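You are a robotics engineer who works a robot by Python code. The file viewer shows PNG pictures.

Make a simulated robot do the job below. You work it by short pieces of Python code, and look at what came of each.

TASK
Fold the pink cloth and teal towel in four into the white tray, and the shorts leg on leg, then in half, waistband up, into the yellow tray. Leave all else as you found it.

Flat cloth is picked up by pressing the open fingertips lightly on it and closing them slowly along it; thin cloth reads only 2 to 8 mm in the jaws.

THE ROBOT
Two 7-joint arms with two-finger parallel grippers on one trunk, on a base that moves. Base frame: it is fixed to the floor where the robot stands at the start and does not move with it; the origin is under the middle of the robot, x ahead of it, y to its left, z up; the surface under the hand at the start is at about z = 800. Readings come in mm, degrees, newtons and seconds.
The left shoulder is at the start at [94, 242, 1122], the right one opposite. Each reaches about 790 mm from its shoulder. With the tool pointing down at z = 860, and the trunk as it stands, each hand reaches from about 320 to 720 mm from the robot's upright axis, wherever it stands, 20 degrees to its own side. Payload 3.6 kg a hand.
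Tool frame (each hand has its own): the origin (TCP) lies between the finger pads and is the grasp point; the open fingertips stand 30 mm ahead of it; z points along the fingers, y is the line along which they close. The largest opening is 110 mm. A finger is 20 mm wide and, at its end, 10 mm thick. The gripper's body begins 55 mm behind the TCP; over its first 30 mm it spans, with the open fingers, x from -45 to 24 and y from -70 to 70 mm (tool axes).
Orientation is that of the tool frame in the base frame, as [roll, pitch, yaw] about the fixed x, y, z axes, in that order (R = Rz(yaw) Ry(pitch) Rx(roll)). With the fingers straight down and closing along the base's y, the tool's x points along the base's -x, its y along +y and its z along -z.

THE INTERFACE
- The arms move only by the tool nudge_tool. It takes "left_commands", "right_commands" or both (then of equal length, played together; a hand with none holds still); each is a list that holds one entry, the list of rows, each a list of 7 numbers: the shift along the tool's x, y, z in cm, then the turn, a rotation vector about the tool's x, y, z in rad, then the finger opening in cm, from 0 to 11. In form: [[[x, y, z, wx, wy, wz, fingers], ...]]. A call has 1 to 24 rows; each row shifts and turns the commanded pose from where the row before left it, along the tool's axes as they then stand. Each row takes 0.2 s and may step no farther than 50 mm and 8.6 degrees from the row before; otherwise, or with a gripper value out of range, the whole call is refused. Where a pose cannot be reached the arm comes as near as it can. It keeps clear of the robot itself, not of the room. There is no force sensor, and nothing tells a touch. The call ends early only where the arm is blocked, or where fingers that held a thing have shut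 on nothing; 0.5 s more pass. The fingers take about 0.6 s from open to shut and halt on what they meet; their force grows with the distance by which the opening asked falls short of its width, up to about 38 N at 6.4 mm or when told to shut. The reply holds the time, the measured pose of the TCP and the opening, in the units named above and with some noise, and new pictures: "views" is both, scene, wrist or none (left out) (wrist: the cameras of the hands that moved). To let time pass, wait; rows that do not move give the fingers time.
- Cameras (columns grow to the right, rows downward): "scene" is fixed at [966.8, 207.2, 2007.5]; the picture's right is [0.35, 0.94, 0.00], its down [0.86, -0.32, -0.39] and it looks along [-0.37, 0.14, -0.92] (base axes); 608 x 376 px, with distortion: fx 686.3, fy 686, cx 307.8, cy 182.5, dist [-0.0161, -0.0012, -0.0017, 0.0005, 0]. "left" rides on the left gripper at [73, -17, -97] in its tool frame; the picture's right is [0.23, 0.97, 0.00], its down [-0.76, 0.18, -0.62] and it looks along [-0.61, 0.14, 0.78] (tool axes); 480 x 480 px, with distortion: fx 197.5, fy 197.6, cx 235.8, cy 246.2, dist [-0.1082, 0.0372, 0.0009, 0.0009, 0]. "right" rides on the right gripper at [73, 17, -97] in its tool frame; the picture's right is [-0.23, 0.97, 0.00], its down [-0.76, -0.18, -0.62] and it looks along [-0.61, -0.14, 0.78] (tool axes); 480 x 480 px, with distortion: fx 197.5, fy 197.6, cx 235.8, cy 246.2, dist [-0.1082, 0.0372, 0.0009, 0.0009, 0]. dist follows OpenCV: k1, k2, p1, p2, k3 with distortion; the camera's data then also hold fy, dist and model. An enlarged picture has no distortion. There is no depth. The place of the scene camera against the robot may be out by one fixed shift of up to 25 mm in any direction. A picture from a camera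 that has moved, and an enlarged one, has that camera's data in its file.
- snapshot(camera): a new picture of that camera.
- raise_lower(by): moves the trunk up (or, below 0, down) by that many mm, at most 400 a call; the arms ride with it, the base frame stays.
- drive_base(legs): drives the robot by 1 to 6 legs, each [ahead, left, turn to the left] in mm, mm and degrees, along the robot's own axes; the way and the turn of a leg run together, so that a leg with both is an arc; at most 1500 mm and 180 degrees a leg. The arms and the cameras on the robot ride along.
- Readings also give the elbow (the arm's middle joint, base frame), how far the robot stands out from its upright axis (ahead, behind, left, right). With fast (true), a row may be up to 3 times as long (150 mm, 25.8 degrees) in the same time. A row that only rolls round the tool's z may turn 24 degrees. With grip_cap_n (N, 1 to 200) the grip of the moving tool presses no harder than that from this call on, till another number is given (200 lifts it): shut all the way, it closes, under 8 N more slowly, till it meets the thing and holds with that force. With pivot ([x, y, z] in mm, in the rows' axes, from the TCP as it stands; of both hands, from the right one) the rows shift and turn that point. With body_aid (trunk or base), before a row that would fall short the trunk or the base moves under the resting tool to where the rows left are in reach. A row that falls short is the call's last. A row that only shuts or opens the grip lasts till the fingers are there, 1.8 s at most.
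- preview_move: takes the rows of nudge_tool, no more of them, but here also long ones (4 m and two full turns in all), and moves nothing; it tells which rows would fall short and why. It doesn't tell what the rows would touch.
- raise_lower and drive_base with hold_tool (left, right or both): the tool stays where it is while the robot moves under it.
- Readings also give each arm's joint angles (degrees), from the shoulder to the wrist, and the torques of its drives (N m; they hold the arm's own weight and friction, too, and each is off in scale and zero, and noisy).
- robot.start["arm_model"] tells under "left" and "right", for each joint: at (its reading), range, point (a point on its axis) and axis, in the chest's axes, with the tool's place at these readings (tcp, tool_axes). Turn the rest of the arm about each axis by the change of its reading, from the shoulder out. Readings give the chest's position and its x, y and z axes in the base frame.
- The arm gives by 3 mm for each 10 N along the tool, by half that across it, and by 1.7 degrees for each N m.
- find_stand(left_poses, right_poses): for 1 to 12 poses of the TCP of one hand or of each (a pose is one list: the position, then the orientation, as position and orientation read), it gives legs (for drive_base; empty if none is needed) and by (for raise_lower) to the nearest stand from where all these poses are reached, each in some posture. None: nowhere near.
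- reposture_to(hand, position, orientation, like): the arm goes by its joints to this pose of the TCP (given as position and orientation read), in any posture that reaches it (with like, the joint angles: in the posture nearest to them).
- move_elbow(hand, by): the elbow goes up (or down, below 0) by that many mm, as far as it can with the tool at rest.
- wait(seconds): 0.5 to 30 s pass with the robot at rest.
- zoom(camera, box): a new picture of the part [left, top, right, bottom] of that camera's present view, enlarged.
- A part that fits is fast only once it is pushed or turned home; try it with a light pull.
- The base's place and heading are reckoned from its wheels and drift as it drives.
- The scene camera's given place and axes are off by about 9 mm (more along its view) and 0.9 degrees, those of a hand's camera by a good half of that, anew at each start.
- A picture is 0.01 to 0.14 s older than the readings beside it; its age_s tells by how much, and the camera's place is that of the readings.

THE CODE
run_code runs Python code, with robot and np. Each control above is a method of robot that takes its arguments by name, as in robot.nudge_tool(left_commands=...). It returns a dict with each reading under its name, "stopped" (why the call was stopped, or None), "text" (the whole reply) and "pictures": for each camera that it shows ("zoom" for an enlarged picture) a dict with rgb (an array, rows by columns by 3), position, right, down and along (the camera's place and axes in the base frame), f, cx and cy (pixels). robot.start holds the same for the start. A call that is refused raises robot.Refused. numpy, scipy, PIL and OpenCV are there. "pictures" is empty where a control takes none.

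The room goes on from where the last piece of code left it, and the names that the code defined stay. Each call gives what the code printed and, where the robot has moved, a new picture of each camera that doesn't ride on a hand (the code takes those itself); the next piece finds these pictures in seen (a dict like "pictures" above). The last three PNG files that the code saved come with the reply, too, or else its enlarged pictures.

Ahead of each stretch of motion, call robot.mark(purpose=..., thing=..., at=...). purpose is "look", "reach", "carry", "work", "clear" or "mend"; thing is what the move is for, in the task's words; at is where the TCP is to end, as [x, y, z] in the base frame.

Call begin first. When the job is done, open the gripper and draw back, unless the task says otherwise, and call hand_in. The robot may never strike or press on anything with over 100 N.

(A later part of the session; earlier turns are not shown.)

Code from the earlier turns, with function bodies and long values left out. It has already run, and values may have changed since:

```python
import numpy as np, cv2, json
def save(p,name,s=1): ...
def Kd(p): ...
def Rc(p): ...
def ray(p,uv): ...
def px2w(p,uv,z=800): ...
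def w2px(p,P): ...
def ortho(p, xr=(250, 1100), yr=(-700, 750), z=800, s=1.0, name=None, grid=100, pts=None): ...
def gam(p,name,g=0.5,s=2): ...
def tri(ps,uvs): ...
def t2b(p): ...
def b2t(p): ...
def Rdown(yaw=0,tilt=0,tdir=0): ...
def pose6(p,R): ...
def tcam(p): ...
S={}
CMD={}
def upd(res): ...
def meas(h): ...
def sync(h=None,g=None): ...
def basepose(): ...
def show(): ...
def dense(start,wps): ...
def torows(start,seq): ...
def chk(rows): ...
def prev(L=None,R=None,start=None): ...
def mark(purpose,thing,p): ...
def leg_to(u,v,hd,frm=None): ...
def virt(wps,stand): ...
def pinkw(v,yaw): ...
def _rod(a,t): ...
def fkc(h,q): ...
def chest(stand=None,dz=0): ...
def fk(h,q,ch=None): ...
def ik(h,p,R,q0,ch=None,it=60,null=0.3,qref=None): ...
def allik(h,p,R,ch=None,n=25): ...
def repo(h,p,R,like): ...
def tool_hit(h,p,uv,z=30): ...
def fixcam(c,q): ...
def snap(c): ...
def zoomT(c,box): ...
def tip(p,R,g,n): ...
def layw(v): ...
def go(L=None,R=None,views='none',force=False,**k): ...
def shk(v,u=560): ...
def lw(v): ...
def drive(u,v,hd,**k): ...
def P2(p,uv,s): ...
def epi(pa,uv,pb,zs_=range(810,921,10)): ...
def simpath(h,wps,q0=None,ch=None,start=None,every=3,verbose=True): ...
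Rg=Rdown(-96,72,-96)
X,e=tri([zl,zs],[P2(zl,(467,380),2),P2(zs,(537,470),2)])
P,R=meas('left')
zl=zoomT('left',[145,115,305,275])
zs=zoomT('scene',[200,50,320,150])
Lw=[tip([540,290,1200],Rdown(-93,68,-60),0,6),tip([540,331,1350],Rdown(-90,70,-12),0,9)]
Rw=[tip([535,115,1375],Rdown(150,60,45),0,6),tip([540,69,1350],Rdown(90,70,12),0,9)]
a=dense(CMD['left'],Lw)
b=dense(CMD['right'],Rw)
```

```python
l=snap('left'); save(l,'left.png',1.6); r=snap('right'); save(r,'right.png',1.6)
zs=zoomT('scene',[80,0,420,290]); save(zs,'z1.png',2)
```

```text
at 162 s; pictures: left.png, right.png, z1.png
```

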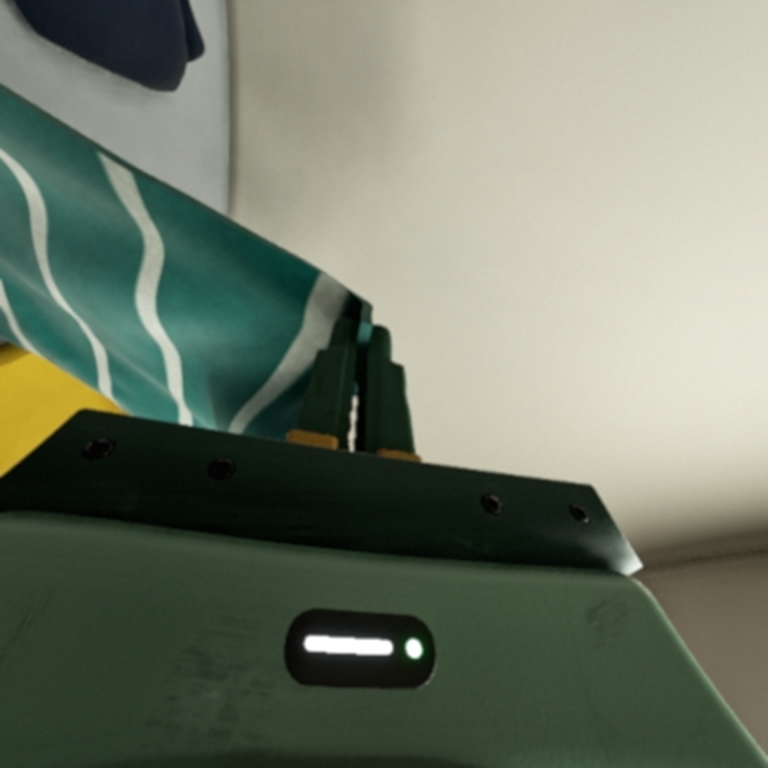

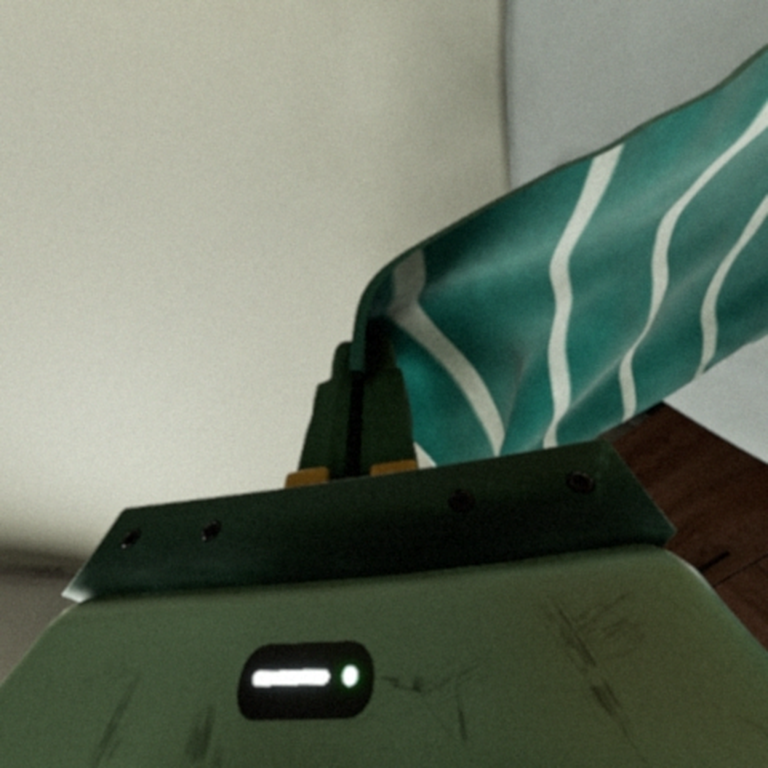

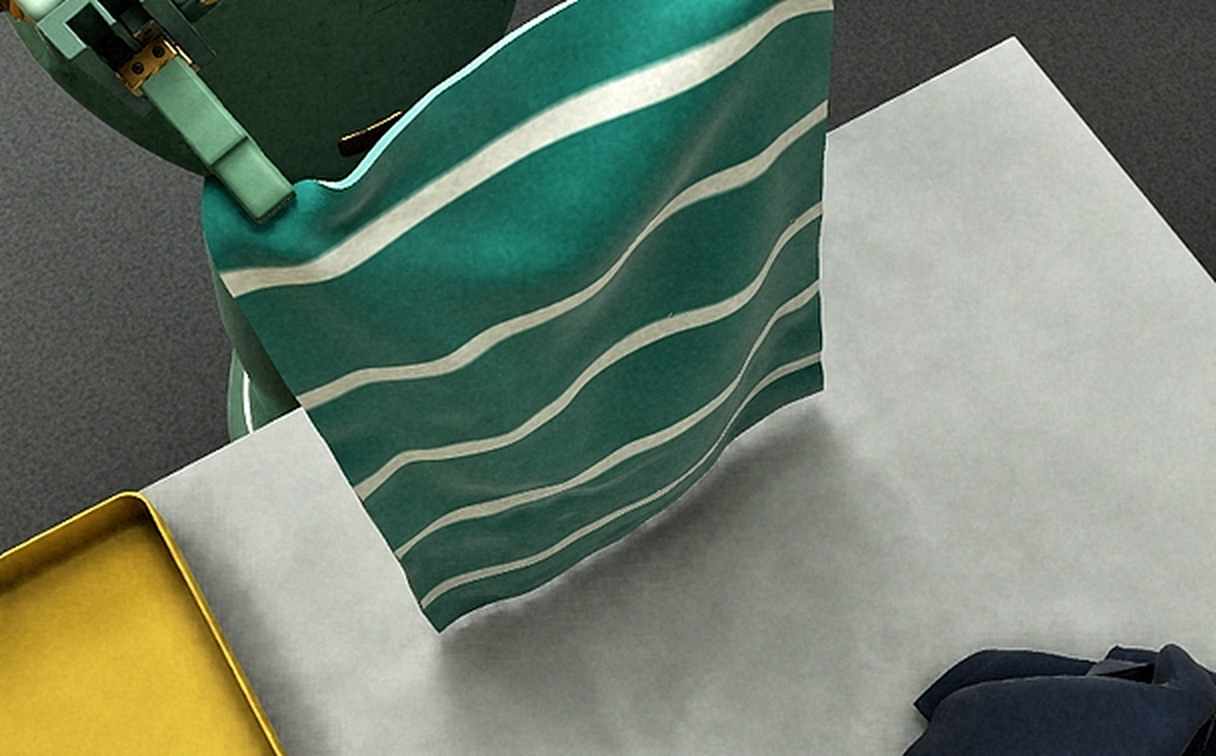

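```python
def hitplane(p,uv,n,c):
    r_=ray(p,uv);o=p['position'];n=np.array(n,float);return o+r_*((c-o@n)/(r_@n))[:,None]
for u in(535,550,565):
    print(u,hitplane(zs,[P2(zs,q,2) for q in[(440,632),(823,390),(228,283),(305,400),(362,492),(399,555),(424,603)]],[1,0,0],u).round()[:,1:].tolist())
for a,b in(((607,149),(305,400)),):
    print(tri([r,zs],[P2(r,a,1.6),P2(zs,b,2)]))
print(tri([l,zs],[P2(l,(108,160),1.6),P2(zs,(828,108),2)]))
print(tri([r,zs],[P2(r,(412,252),1.6),P2(zs,(228,283),2)]))
```

```text
535 [[52.0, 795.0], [377.0, 834.0], [41.0, 1310.0], [47.0, 1184.0], [50.0, 1057.0], [52.0, 951.0], [52.0, 859.0]]
550 [[52.0, 835.0], [365.0, 872.0], [41.0, 1333.0], [46.0, 1211.0], [50.0, 1088.0], [51.0, 986.0], [51.0, 896.0]]
565 [[51.0, 874.0], [354.0, 910.0], [41.0, 1356.0], [46.0, 1238.0], [49.0, 1119.0], [51.0, 1020.0], [51.0, 934.0]]
(array([ 549.79659017,   45.74418269, 1210.33978505]), [np.float64(0.3391224107364876), np.float64(0.33912241073652644)])
(array([ 541.23625807,  352.70645286, 1213.74655127]), [np.float64(6.701957276212205), np.float64(6.701957276212385)])
(array([ 541.09911426,   39.43389123, 1318.160121  ]), [np.float64(1.9447715237825123), np.float64(1.9447715237824412)])
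at 162 s; pictures: none, as the robot has not moved
```

```python
def both(f,vc,half): return f(vc+half,-1),f(vc-half,1)
def f1(v,s): return [tip([395,v,1350],Rdown(90*s,72,10*s),0,7),tip([440,v,1298],Rdown(90*s,68,10*s),0,4),tip([690,v,1050],Rdown(90*s,50,5*s),0,12)]
Lw,Rw=both(f1,190,135)
mark('work','teal towel',[667,190,1070])
go(L=Lw,R=Rw); show()
zs=zoomT('scene',[130,70,440,330]); save(zs,'z1.png',2)
l=snap('left'); save(l,'left.png',1.5); r=snap('right'); save(r,'right.png',1.5)
```

```text
left p [ 668.5  327.6 1069.8] cmd [ 667.1  327.  1069.3] dR 0.2 w 2.7 q [101.7, 33.1, -77.0, 97.3, 75.5, -91.6, 2.7] elb [ 378.  582. 1128.]
right p [ 667.8   53.1 1069.7] cmd [ 667.1   53.  1069.3] dR 0.2 w 3.0 q [97.8, 32.5, -71.7, 96.7, 74.4, -92.6, -1.3] elb [ 368. -193. 1112.]
t 167.5 base [ -0.3 198.9  -0.7] chest [  77.  198. 1126.] stopped None
at 169 s; pictures: scene, z1.png, left.png, right.png
```

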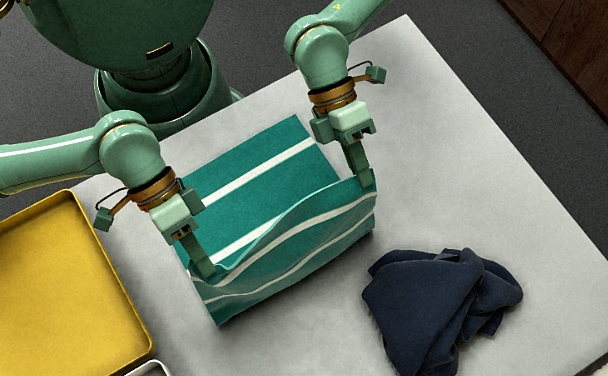

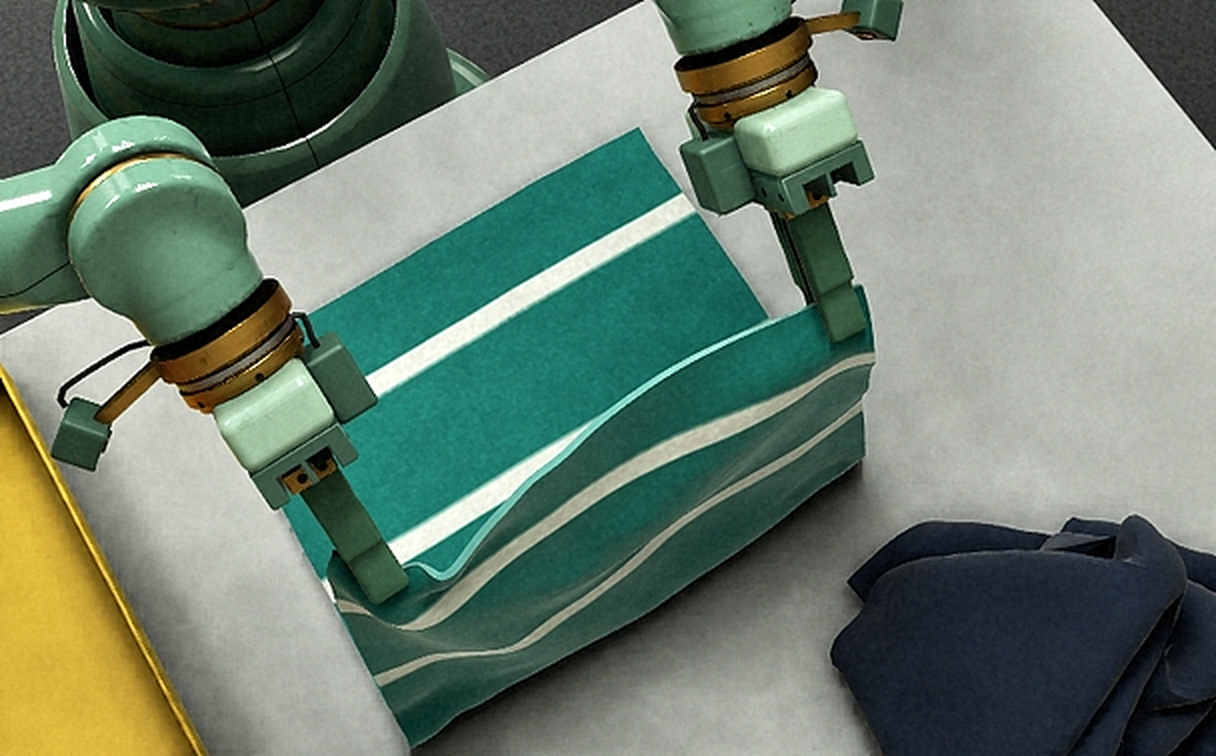

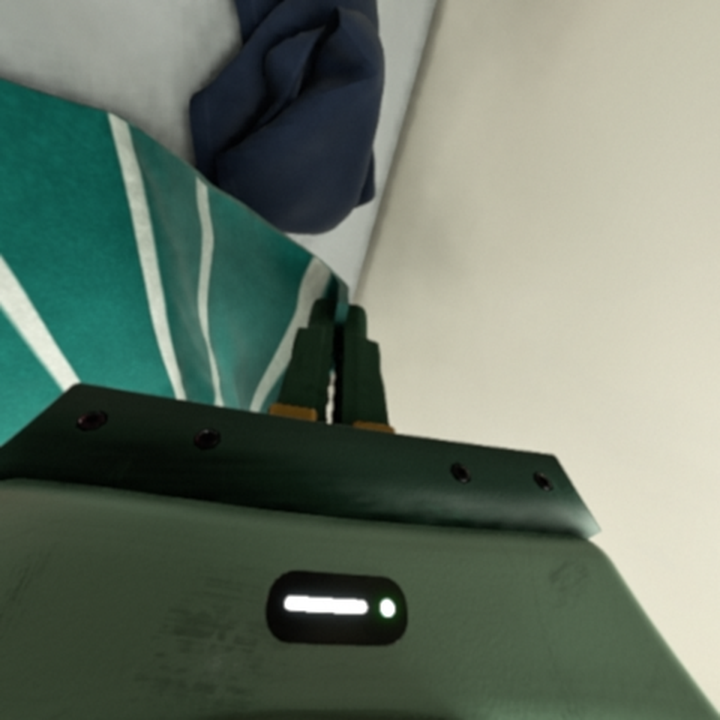

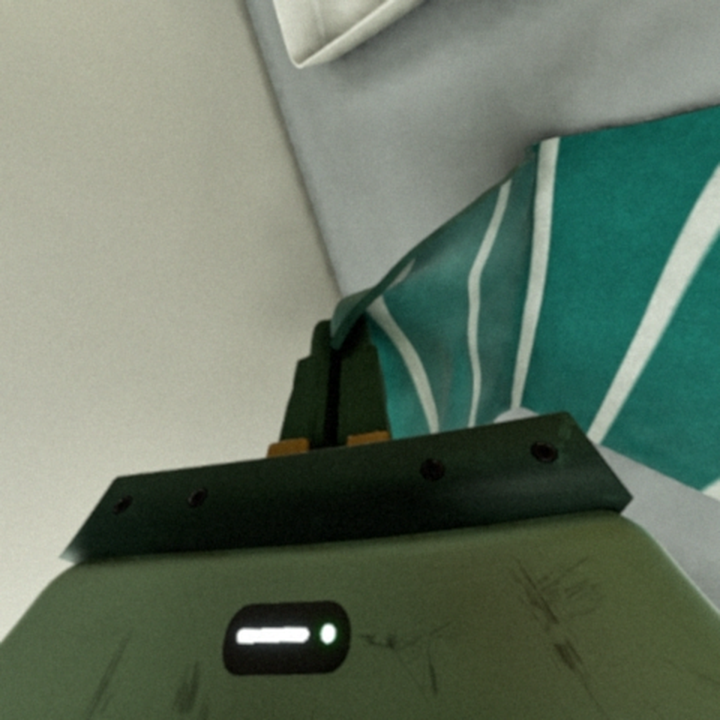

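```python
print(px2w(zs,[P2(zs,q,2) for q in[(639,128),(310,312),(765,318),(282,512),(690,203)]],803).round())
print(px2w(r,[P2(r,q,1.5) for q in[(548,140),(715,108)]],803).round())
def f2(v,s): return [tip([600,v,985],Rdown(90*s,44,5*s),0,4),tip([510,v,905],Rdown(90*s,36,5*s),0,4),tip([462,v,850],Rdown(90*s,32,5*s),0,3)]
Lw,Rw=both(f2,190,136)
mark('work','teal towel',[446,190,875])
go(L=Lw,R=Rw); show()
zs=zoomT('scene',[130,70,440,330]); save(zs,'z1.png',2)
l=snap('left'); save(l,'left.png',2); r=snap('right'); save(r,'right.png',2)
```

```text
[[417. 366. 803.]
 [419. 109. 803.]
 [583. 361. 803.]
 [532.  29. 803.]
 [485. 365. 803.]]
[[711.  30. 803.]
 [626.  31. 803.]]
left p [447.2 327.7 875.8] cmd [446.2 327.4 875.4] dR 0.2 w 2.7 q [85.5, 42.6, -92.5, 135.7, 74.2, -107.9, 39.5] elb [ 340.  626. 1051.]
right p [446.3  52.2 876.4] cmd [446.2  52.6 875.4] dR 0.3 w 3.0 q [80.6, 44.5, -87.0, 135.8, 73.7, -108.2, 33.6] elb [ 317. -245. 1036.]
t 171.4 base [ -0.3 198.9  -0.7] chest [  77.  198. 1126.] stopped None
at 172 s; pictures: scene, z1.png, left.png, right.png
```

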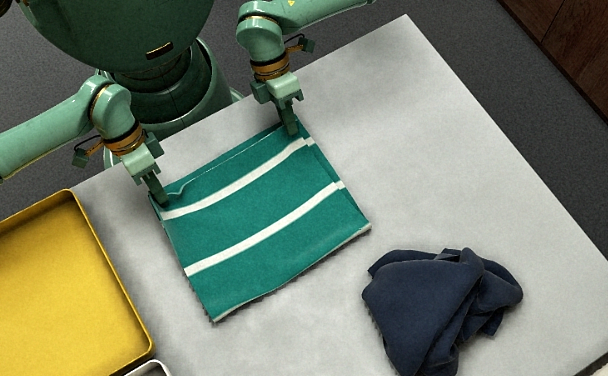

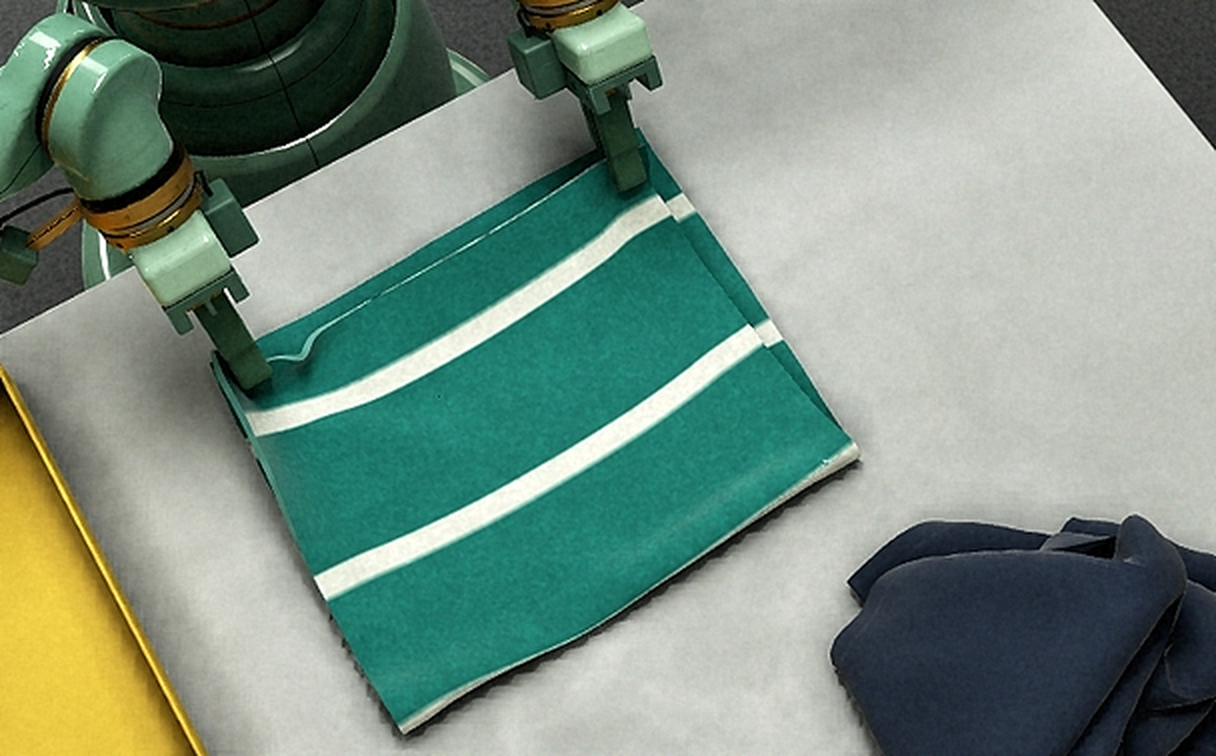

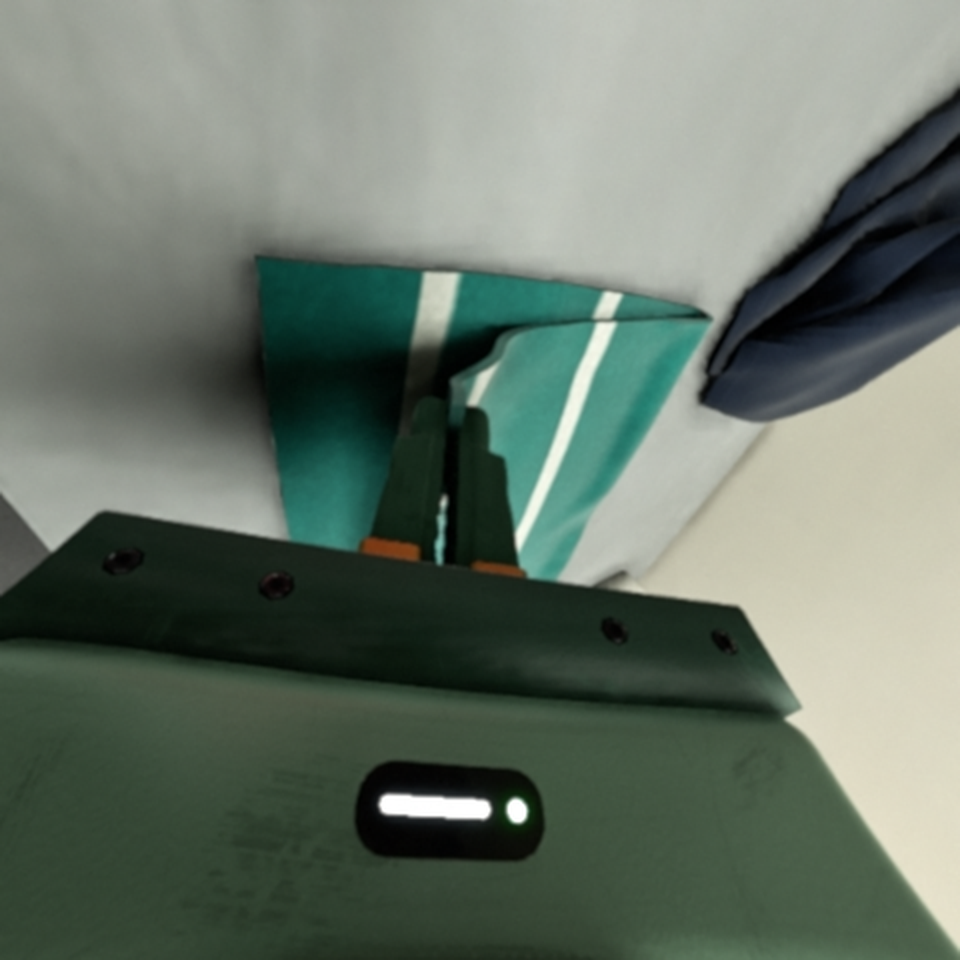

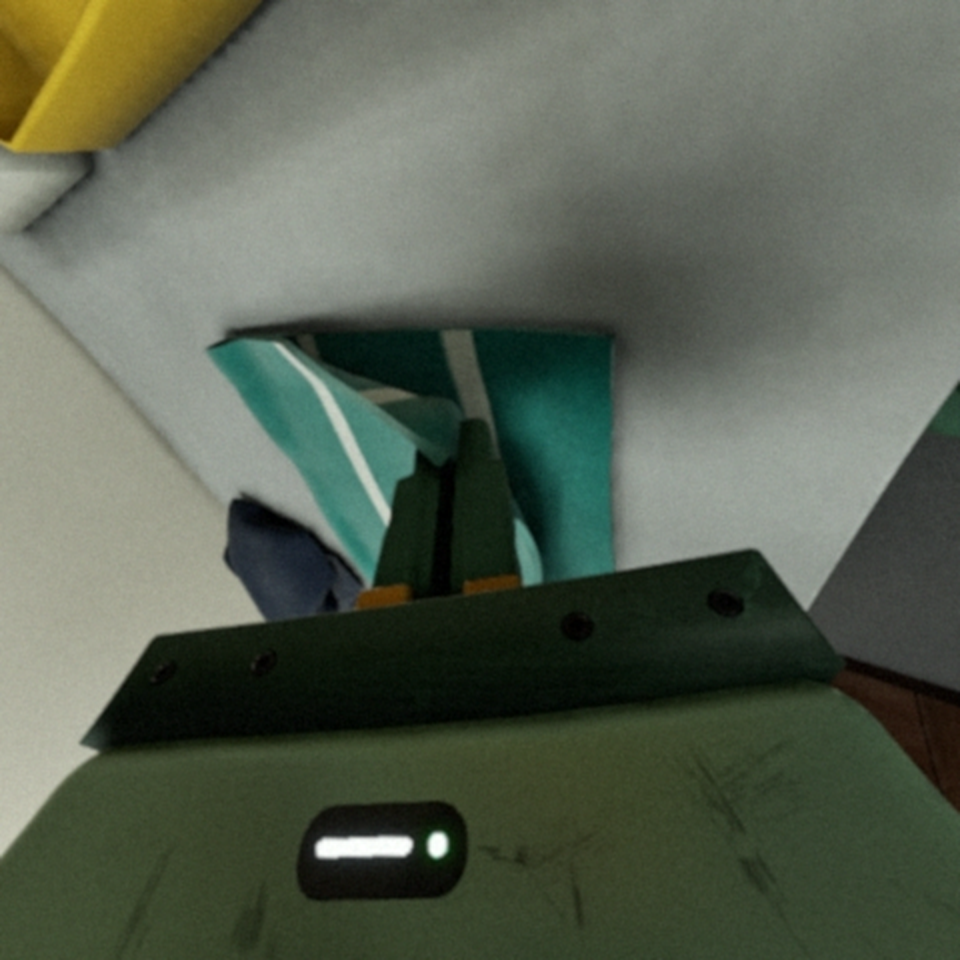

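```python
print('L',px2w(l,[P2(l,q,2) for q in[(256,256),(443,271),(612,292),(712,318)]],803).round(), 'top stripe2',px2w(l,[P2(l,(604,323),2)],808).round())
print('R',px2w(r,[P2(r,q,2) for q in[(614,336),(457,330),(305,335)]],803).round())
ortho(zs,xr=(380,750),yr=(-20,400),z=808,s=2.5,grid=50,name='o_s.png')
zr=zoomT('right',[150,150,300,300]); save(zr,'z1.png',1.5)
zl=zoomT('left',[160,130,310,280]); save(zl,'z2.png',1.5)
```

```text
L [[410. 364. 803.]
 [477. 365. 803.]
 [579. 367. 803.]
 [697. 362. 803.]] top stripe2 [[577. 352. 808.]]
R [[422.  35. 803.]
 [489.  32. 803.]
 [598.  30. 803.]]
at 172 s; pictures: o_s.png, z1.png, z2.png
```

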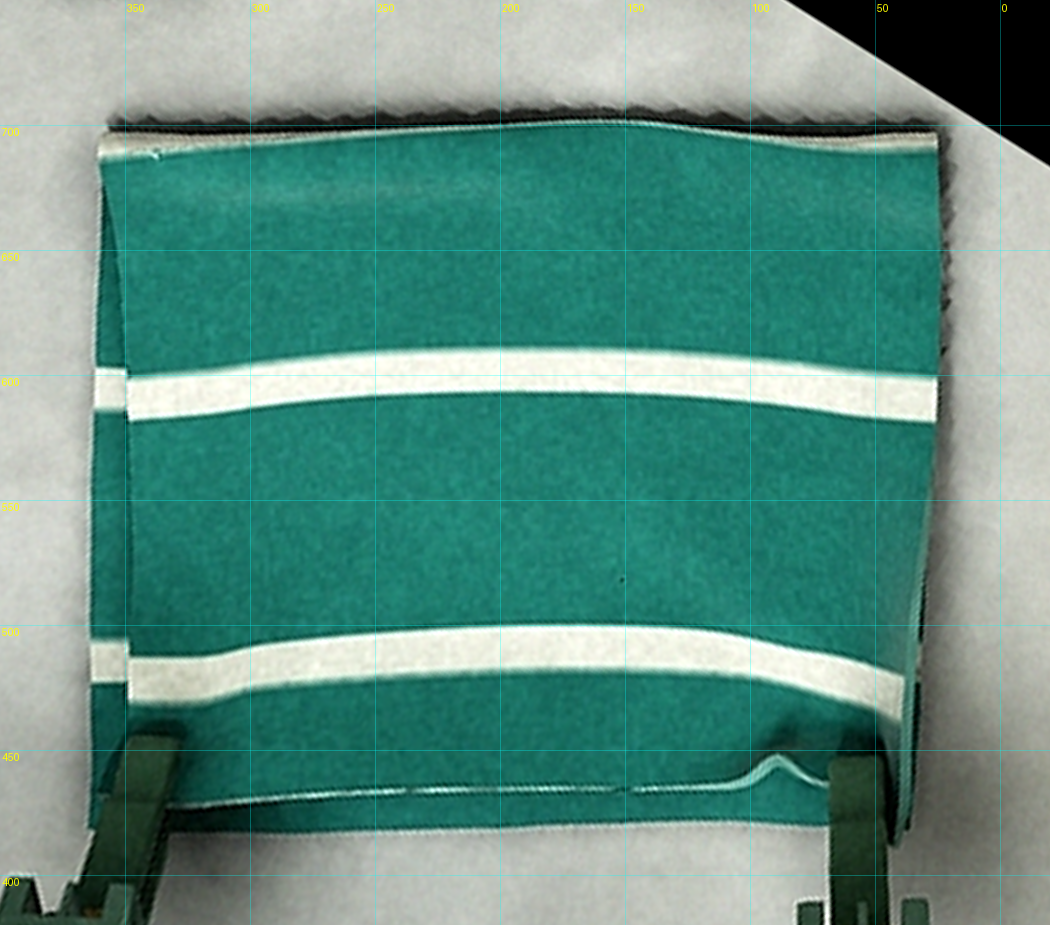

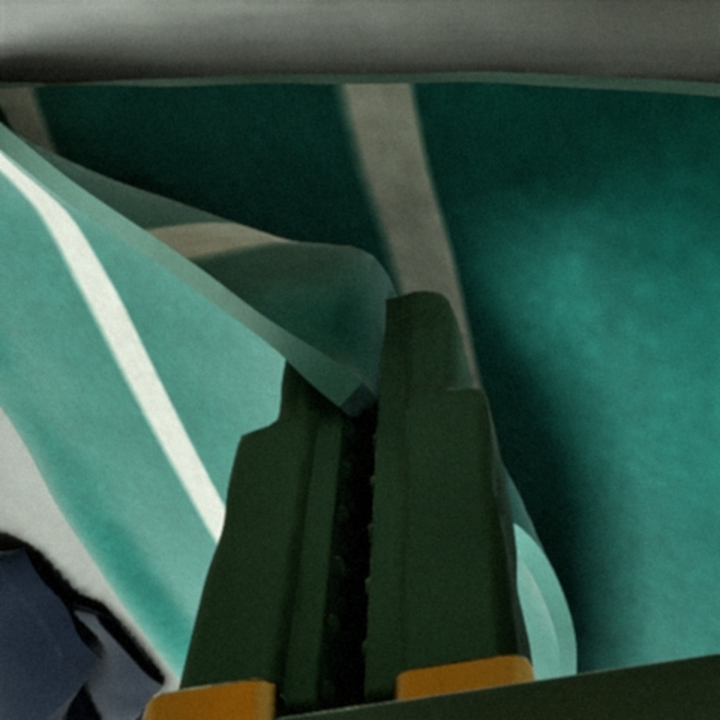

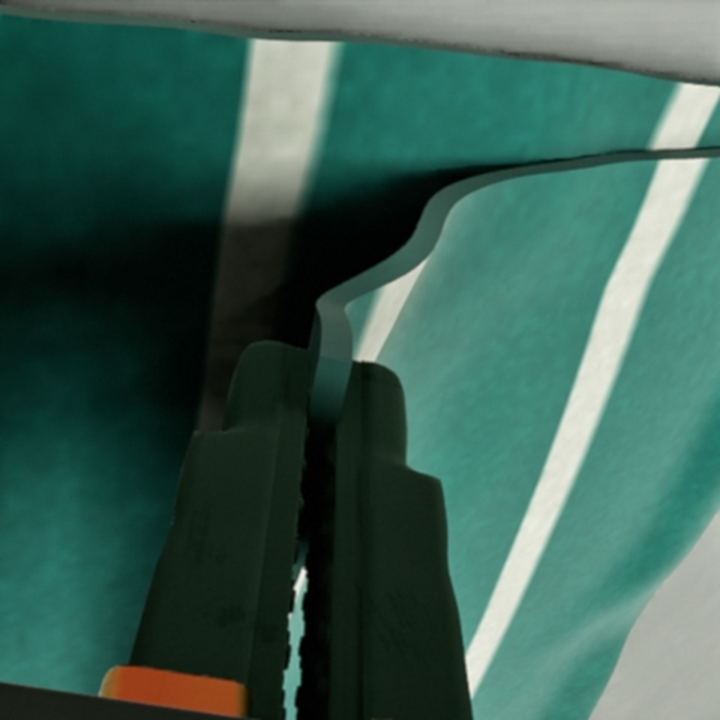

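```python
RL=Rdown(-90,32,-5);RR=Rdown(90,32,5)
mark('work','teal towel',[428,196,842])
go(L=[tip([438,338,817],RL,0,4)],R=[tip([449,54,817],RR,0,4)])
mark('clear','teal towel',[430,196,915])
go(L=[tip([435,338,820],RL,20,2),tip([420,340,850],Rdown(-90,24,-5),26,2),tip([430,345,890],Rdown(-80,12,-5),40,3)],R=[tip([446,54,820],RR,20,2),tip([431,52,850],Rdown(90,24,5),26,2),tip([445,50,890],Rdown(100,12,5),40,3)]); show()
zs=zoomT('scene',[130,70,440,330]); save(zs,'z1.png',2)
ortho(zs,xr=(380,750),yr=(-20,400),z=808,s=2.5,grid=50,name='o_s.png')
```

```text
left p [424.4 345.7 919.9] cmd [423.8 345.5 919.3] dR 0.3 w 39.9 q [96.6, 44.9, -87.8, 131.7, 109.0, -109.0, 42.2] elb [ 342.  636. 1101.]
right p [438.7  49.6 919.8] cmd [438.8  49.5 919.3] dR 0.2 w 39.9 q [92.6, 42.3, -83.0, 127.1, 110.2, -112.7, 19.7] elb [ 337. -236. 1085.]
t 174.7 base [ -0.3 198.9  -0.7] chest [  77.  198. 1126.] stopped None
at 175 s; pictures: scene, z1.png, o_s.png
```

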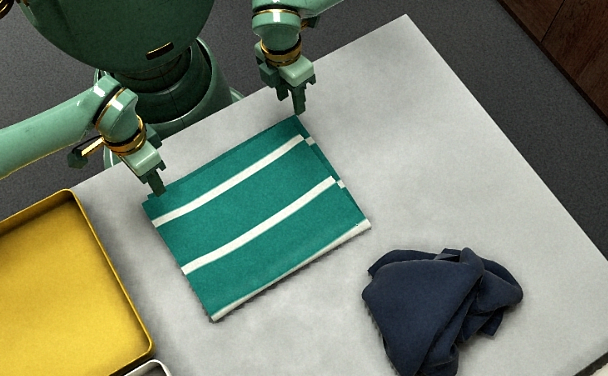

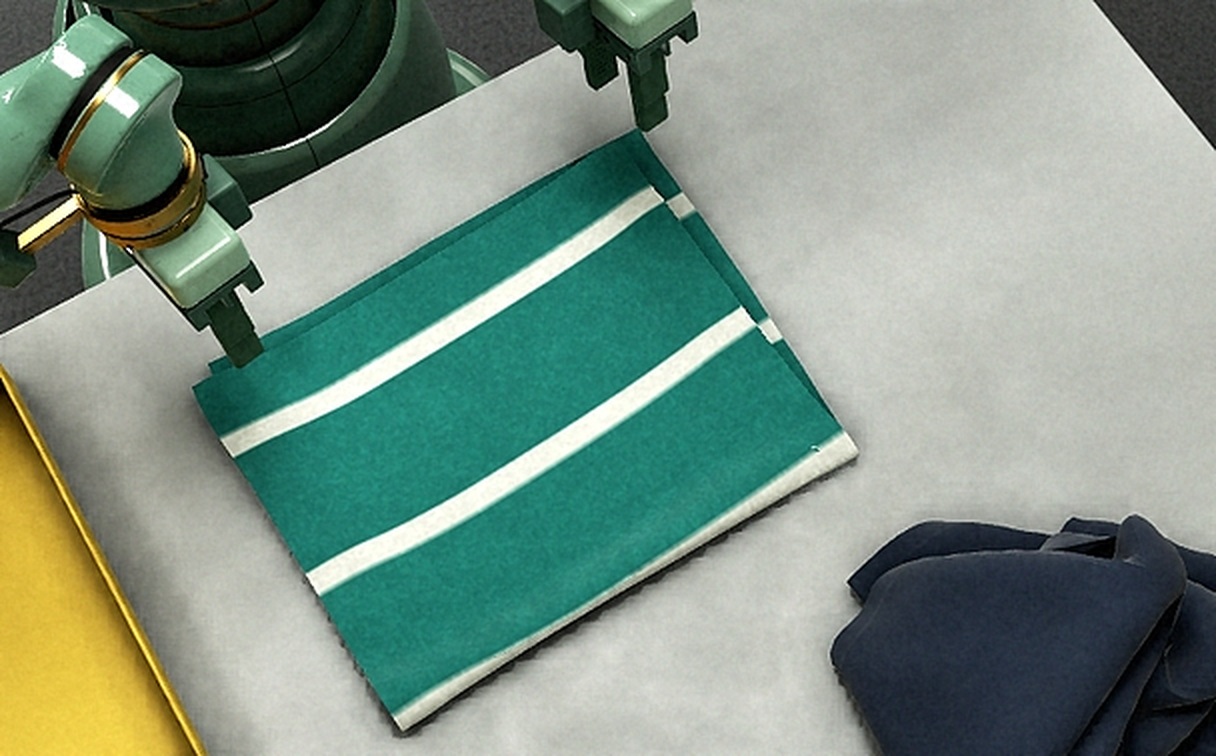

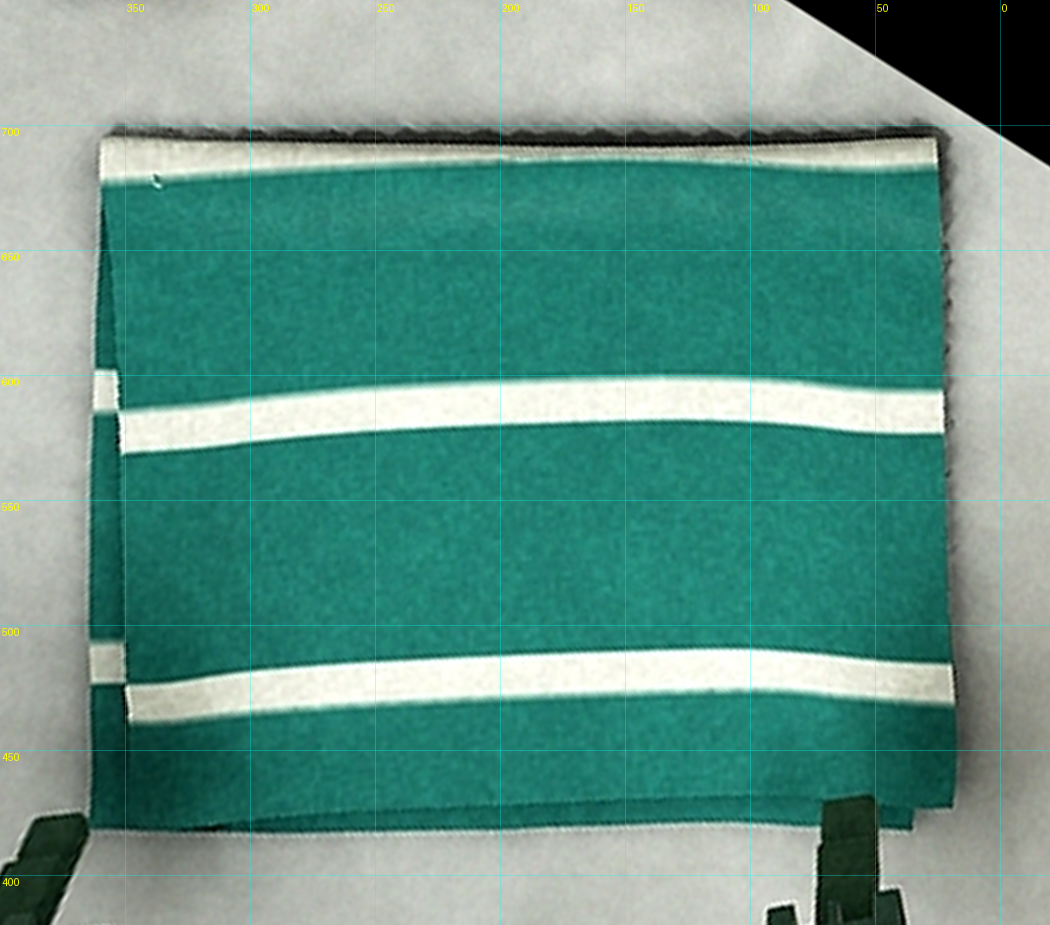

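```python
RL=Rdown(0);RR=Rdown(180,13,0)
Lw=[tip([445,280,890],Rdown(-45,4,0),55,5),tip([452,192,835],RL,60,7)]
Rw=[tip([580,100,900],Rdown(135,14,0),55,5),tip([664,193,835],RR,60,7)]
prev(Lw,Rw)
mark('reach','teal towel',[555,192,865])
go(L=Lw,R=Rw); show()
l=snap('left');r=snap('right')
ortho(l,xr=(380,750),yr=(-20,400),z=807,s=2.5,grid=50,name='o_l.png',pts=[[452,192]])
ortho(r,xr=(380,750),yr=(-20,400),z=808,s=2.5,grid=50,name='o_r.png',pts=[[664,193]])
```

```text
left (12, np.float64(17.3), np.float64(7.2))
right (12, np.float64(33.9), np.float64(7.0))
every row is in reach
left p [453.2 192.  864.9] cmd [452. 192. 865.] dR 0.1 w 60.8 q [101.7, 12.0, -101.6, 98.3, 116.2, -93.9, 115.4] elb [ 410.  473. 1114.]
right p [657.3 192.7 864.7] cmd [657.3 193.  864.2] dR 0.3 w 61.2 q [86.8, -4.9, -71.3, 44.4, 87.1, -100.7, -103.3] elb [ 394.    6. 1050.]
t 177.8 base [ -0.3 198.9  -0.7] chest [  77.  198. 1126.] stopped None
at 178 s; pictures: scene, o_l.png, o_r.png
```

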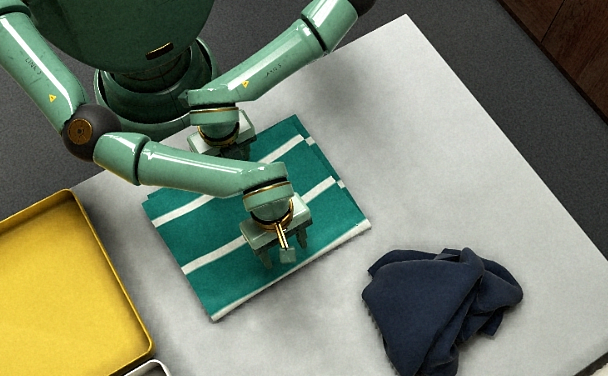

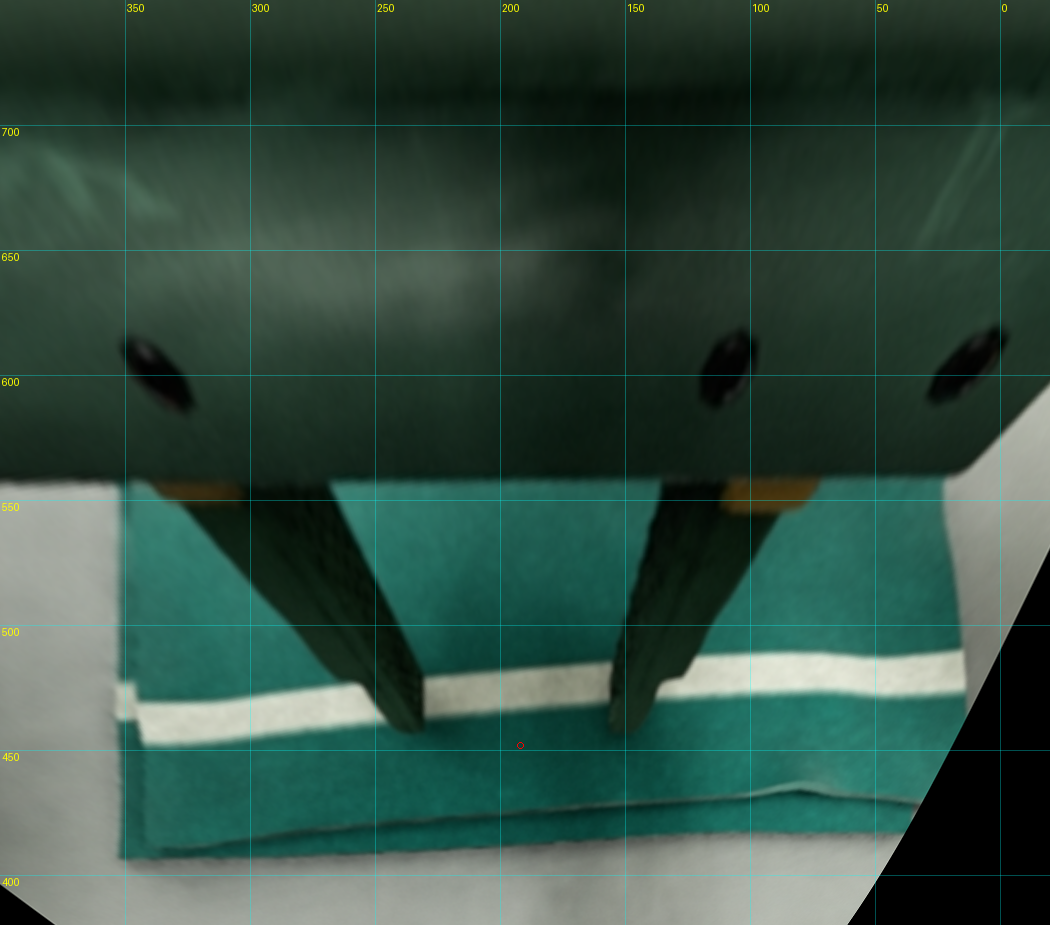

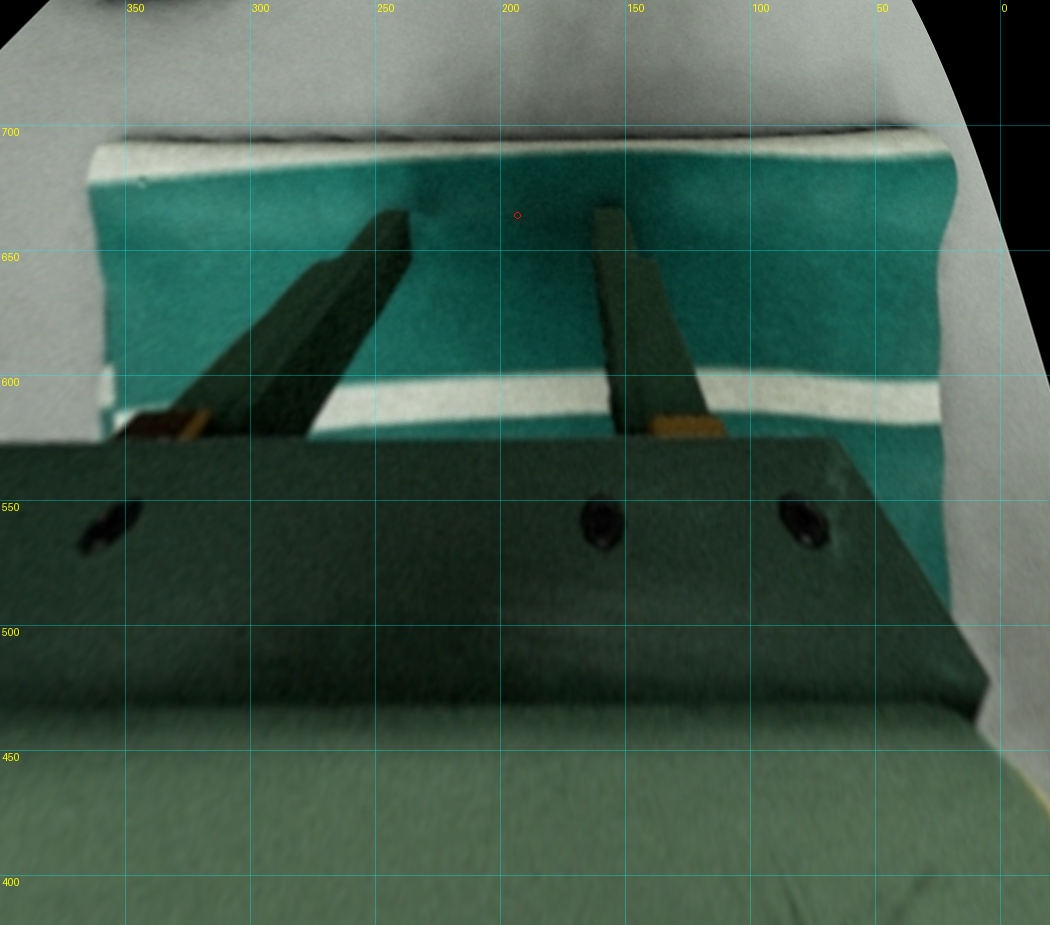

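```python
mark('reach','teal towel',[555,188,836])
go(L=[tip([452,185,815],RL,60,2),tip([452,185,804],RL,60,2)],R=[tip([665,191.5,818],RR,60,2),tip([665,191.5,807.5],RR,60,2)]); show()
go(L=[tip([452,185,804.5],RL,0,9)],R=[tip([665,191.5,808],RR,0,9)]); show()
l=snap('left');r=snap('right')
ortho(l,xr=(380,750),yr=(-20,400),z=807,s=2.5,grid=50,name='o_l.png')
ortho(r,xr=(380,750),yr=(-20,400),z=808,s=2.5,grid=50,name='o_r.png')
zs=zoomT('scene',[130,70,440,330]);ortho(zs,xr=(380,750),yr=(-20,400),z=808,s=2.5,grid=50,name='o_s.png')
```

```text
left p [453.3 185.5 836.2] cmd [452. 185. 834.] dR 0.2 w 59.7 q [98.0, 10.6, -102.8, 96.0, 111.8, -91.7, 114.4] elb [ 410.  465. 1094.]
right p [658.2 192.  839. ] cmd [658.3 191.5 836.7] dR 0.2 w 60.0 q [84.8, -6.0, -72.0, 41.2, 84.1, -96.3, -106.4] elb [ 389.   12. 1039.]
t 179.8 base [ -0.3 198.9  -0.7] chest [  77.  198. 1126.] stopped None
left p [453.5 185.5 836.3] cmd [452.  185.  834.5] dR 0.5 w 8.7 q [98.1, 10.7, -102.8, 96.2, 111.5, -91.4, 114.7] elb [ 410.  465. 1094.]
right p [657.8 192.2 839.6] cmd [658.3 191.5 837.2] dR 0.4 w 8.0 q [84.8, -6.0, -71.7, 41.1, 84.3, -96.6, -106.6] elb [ 390.   12. 1040.]
t 188.2 base [ -0.3 198.9  -0.7] chest [  76.  198. 1126.] stopped None
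at 188 s; pictures: scene, o_l.png, o_r.png, o_s.png
```

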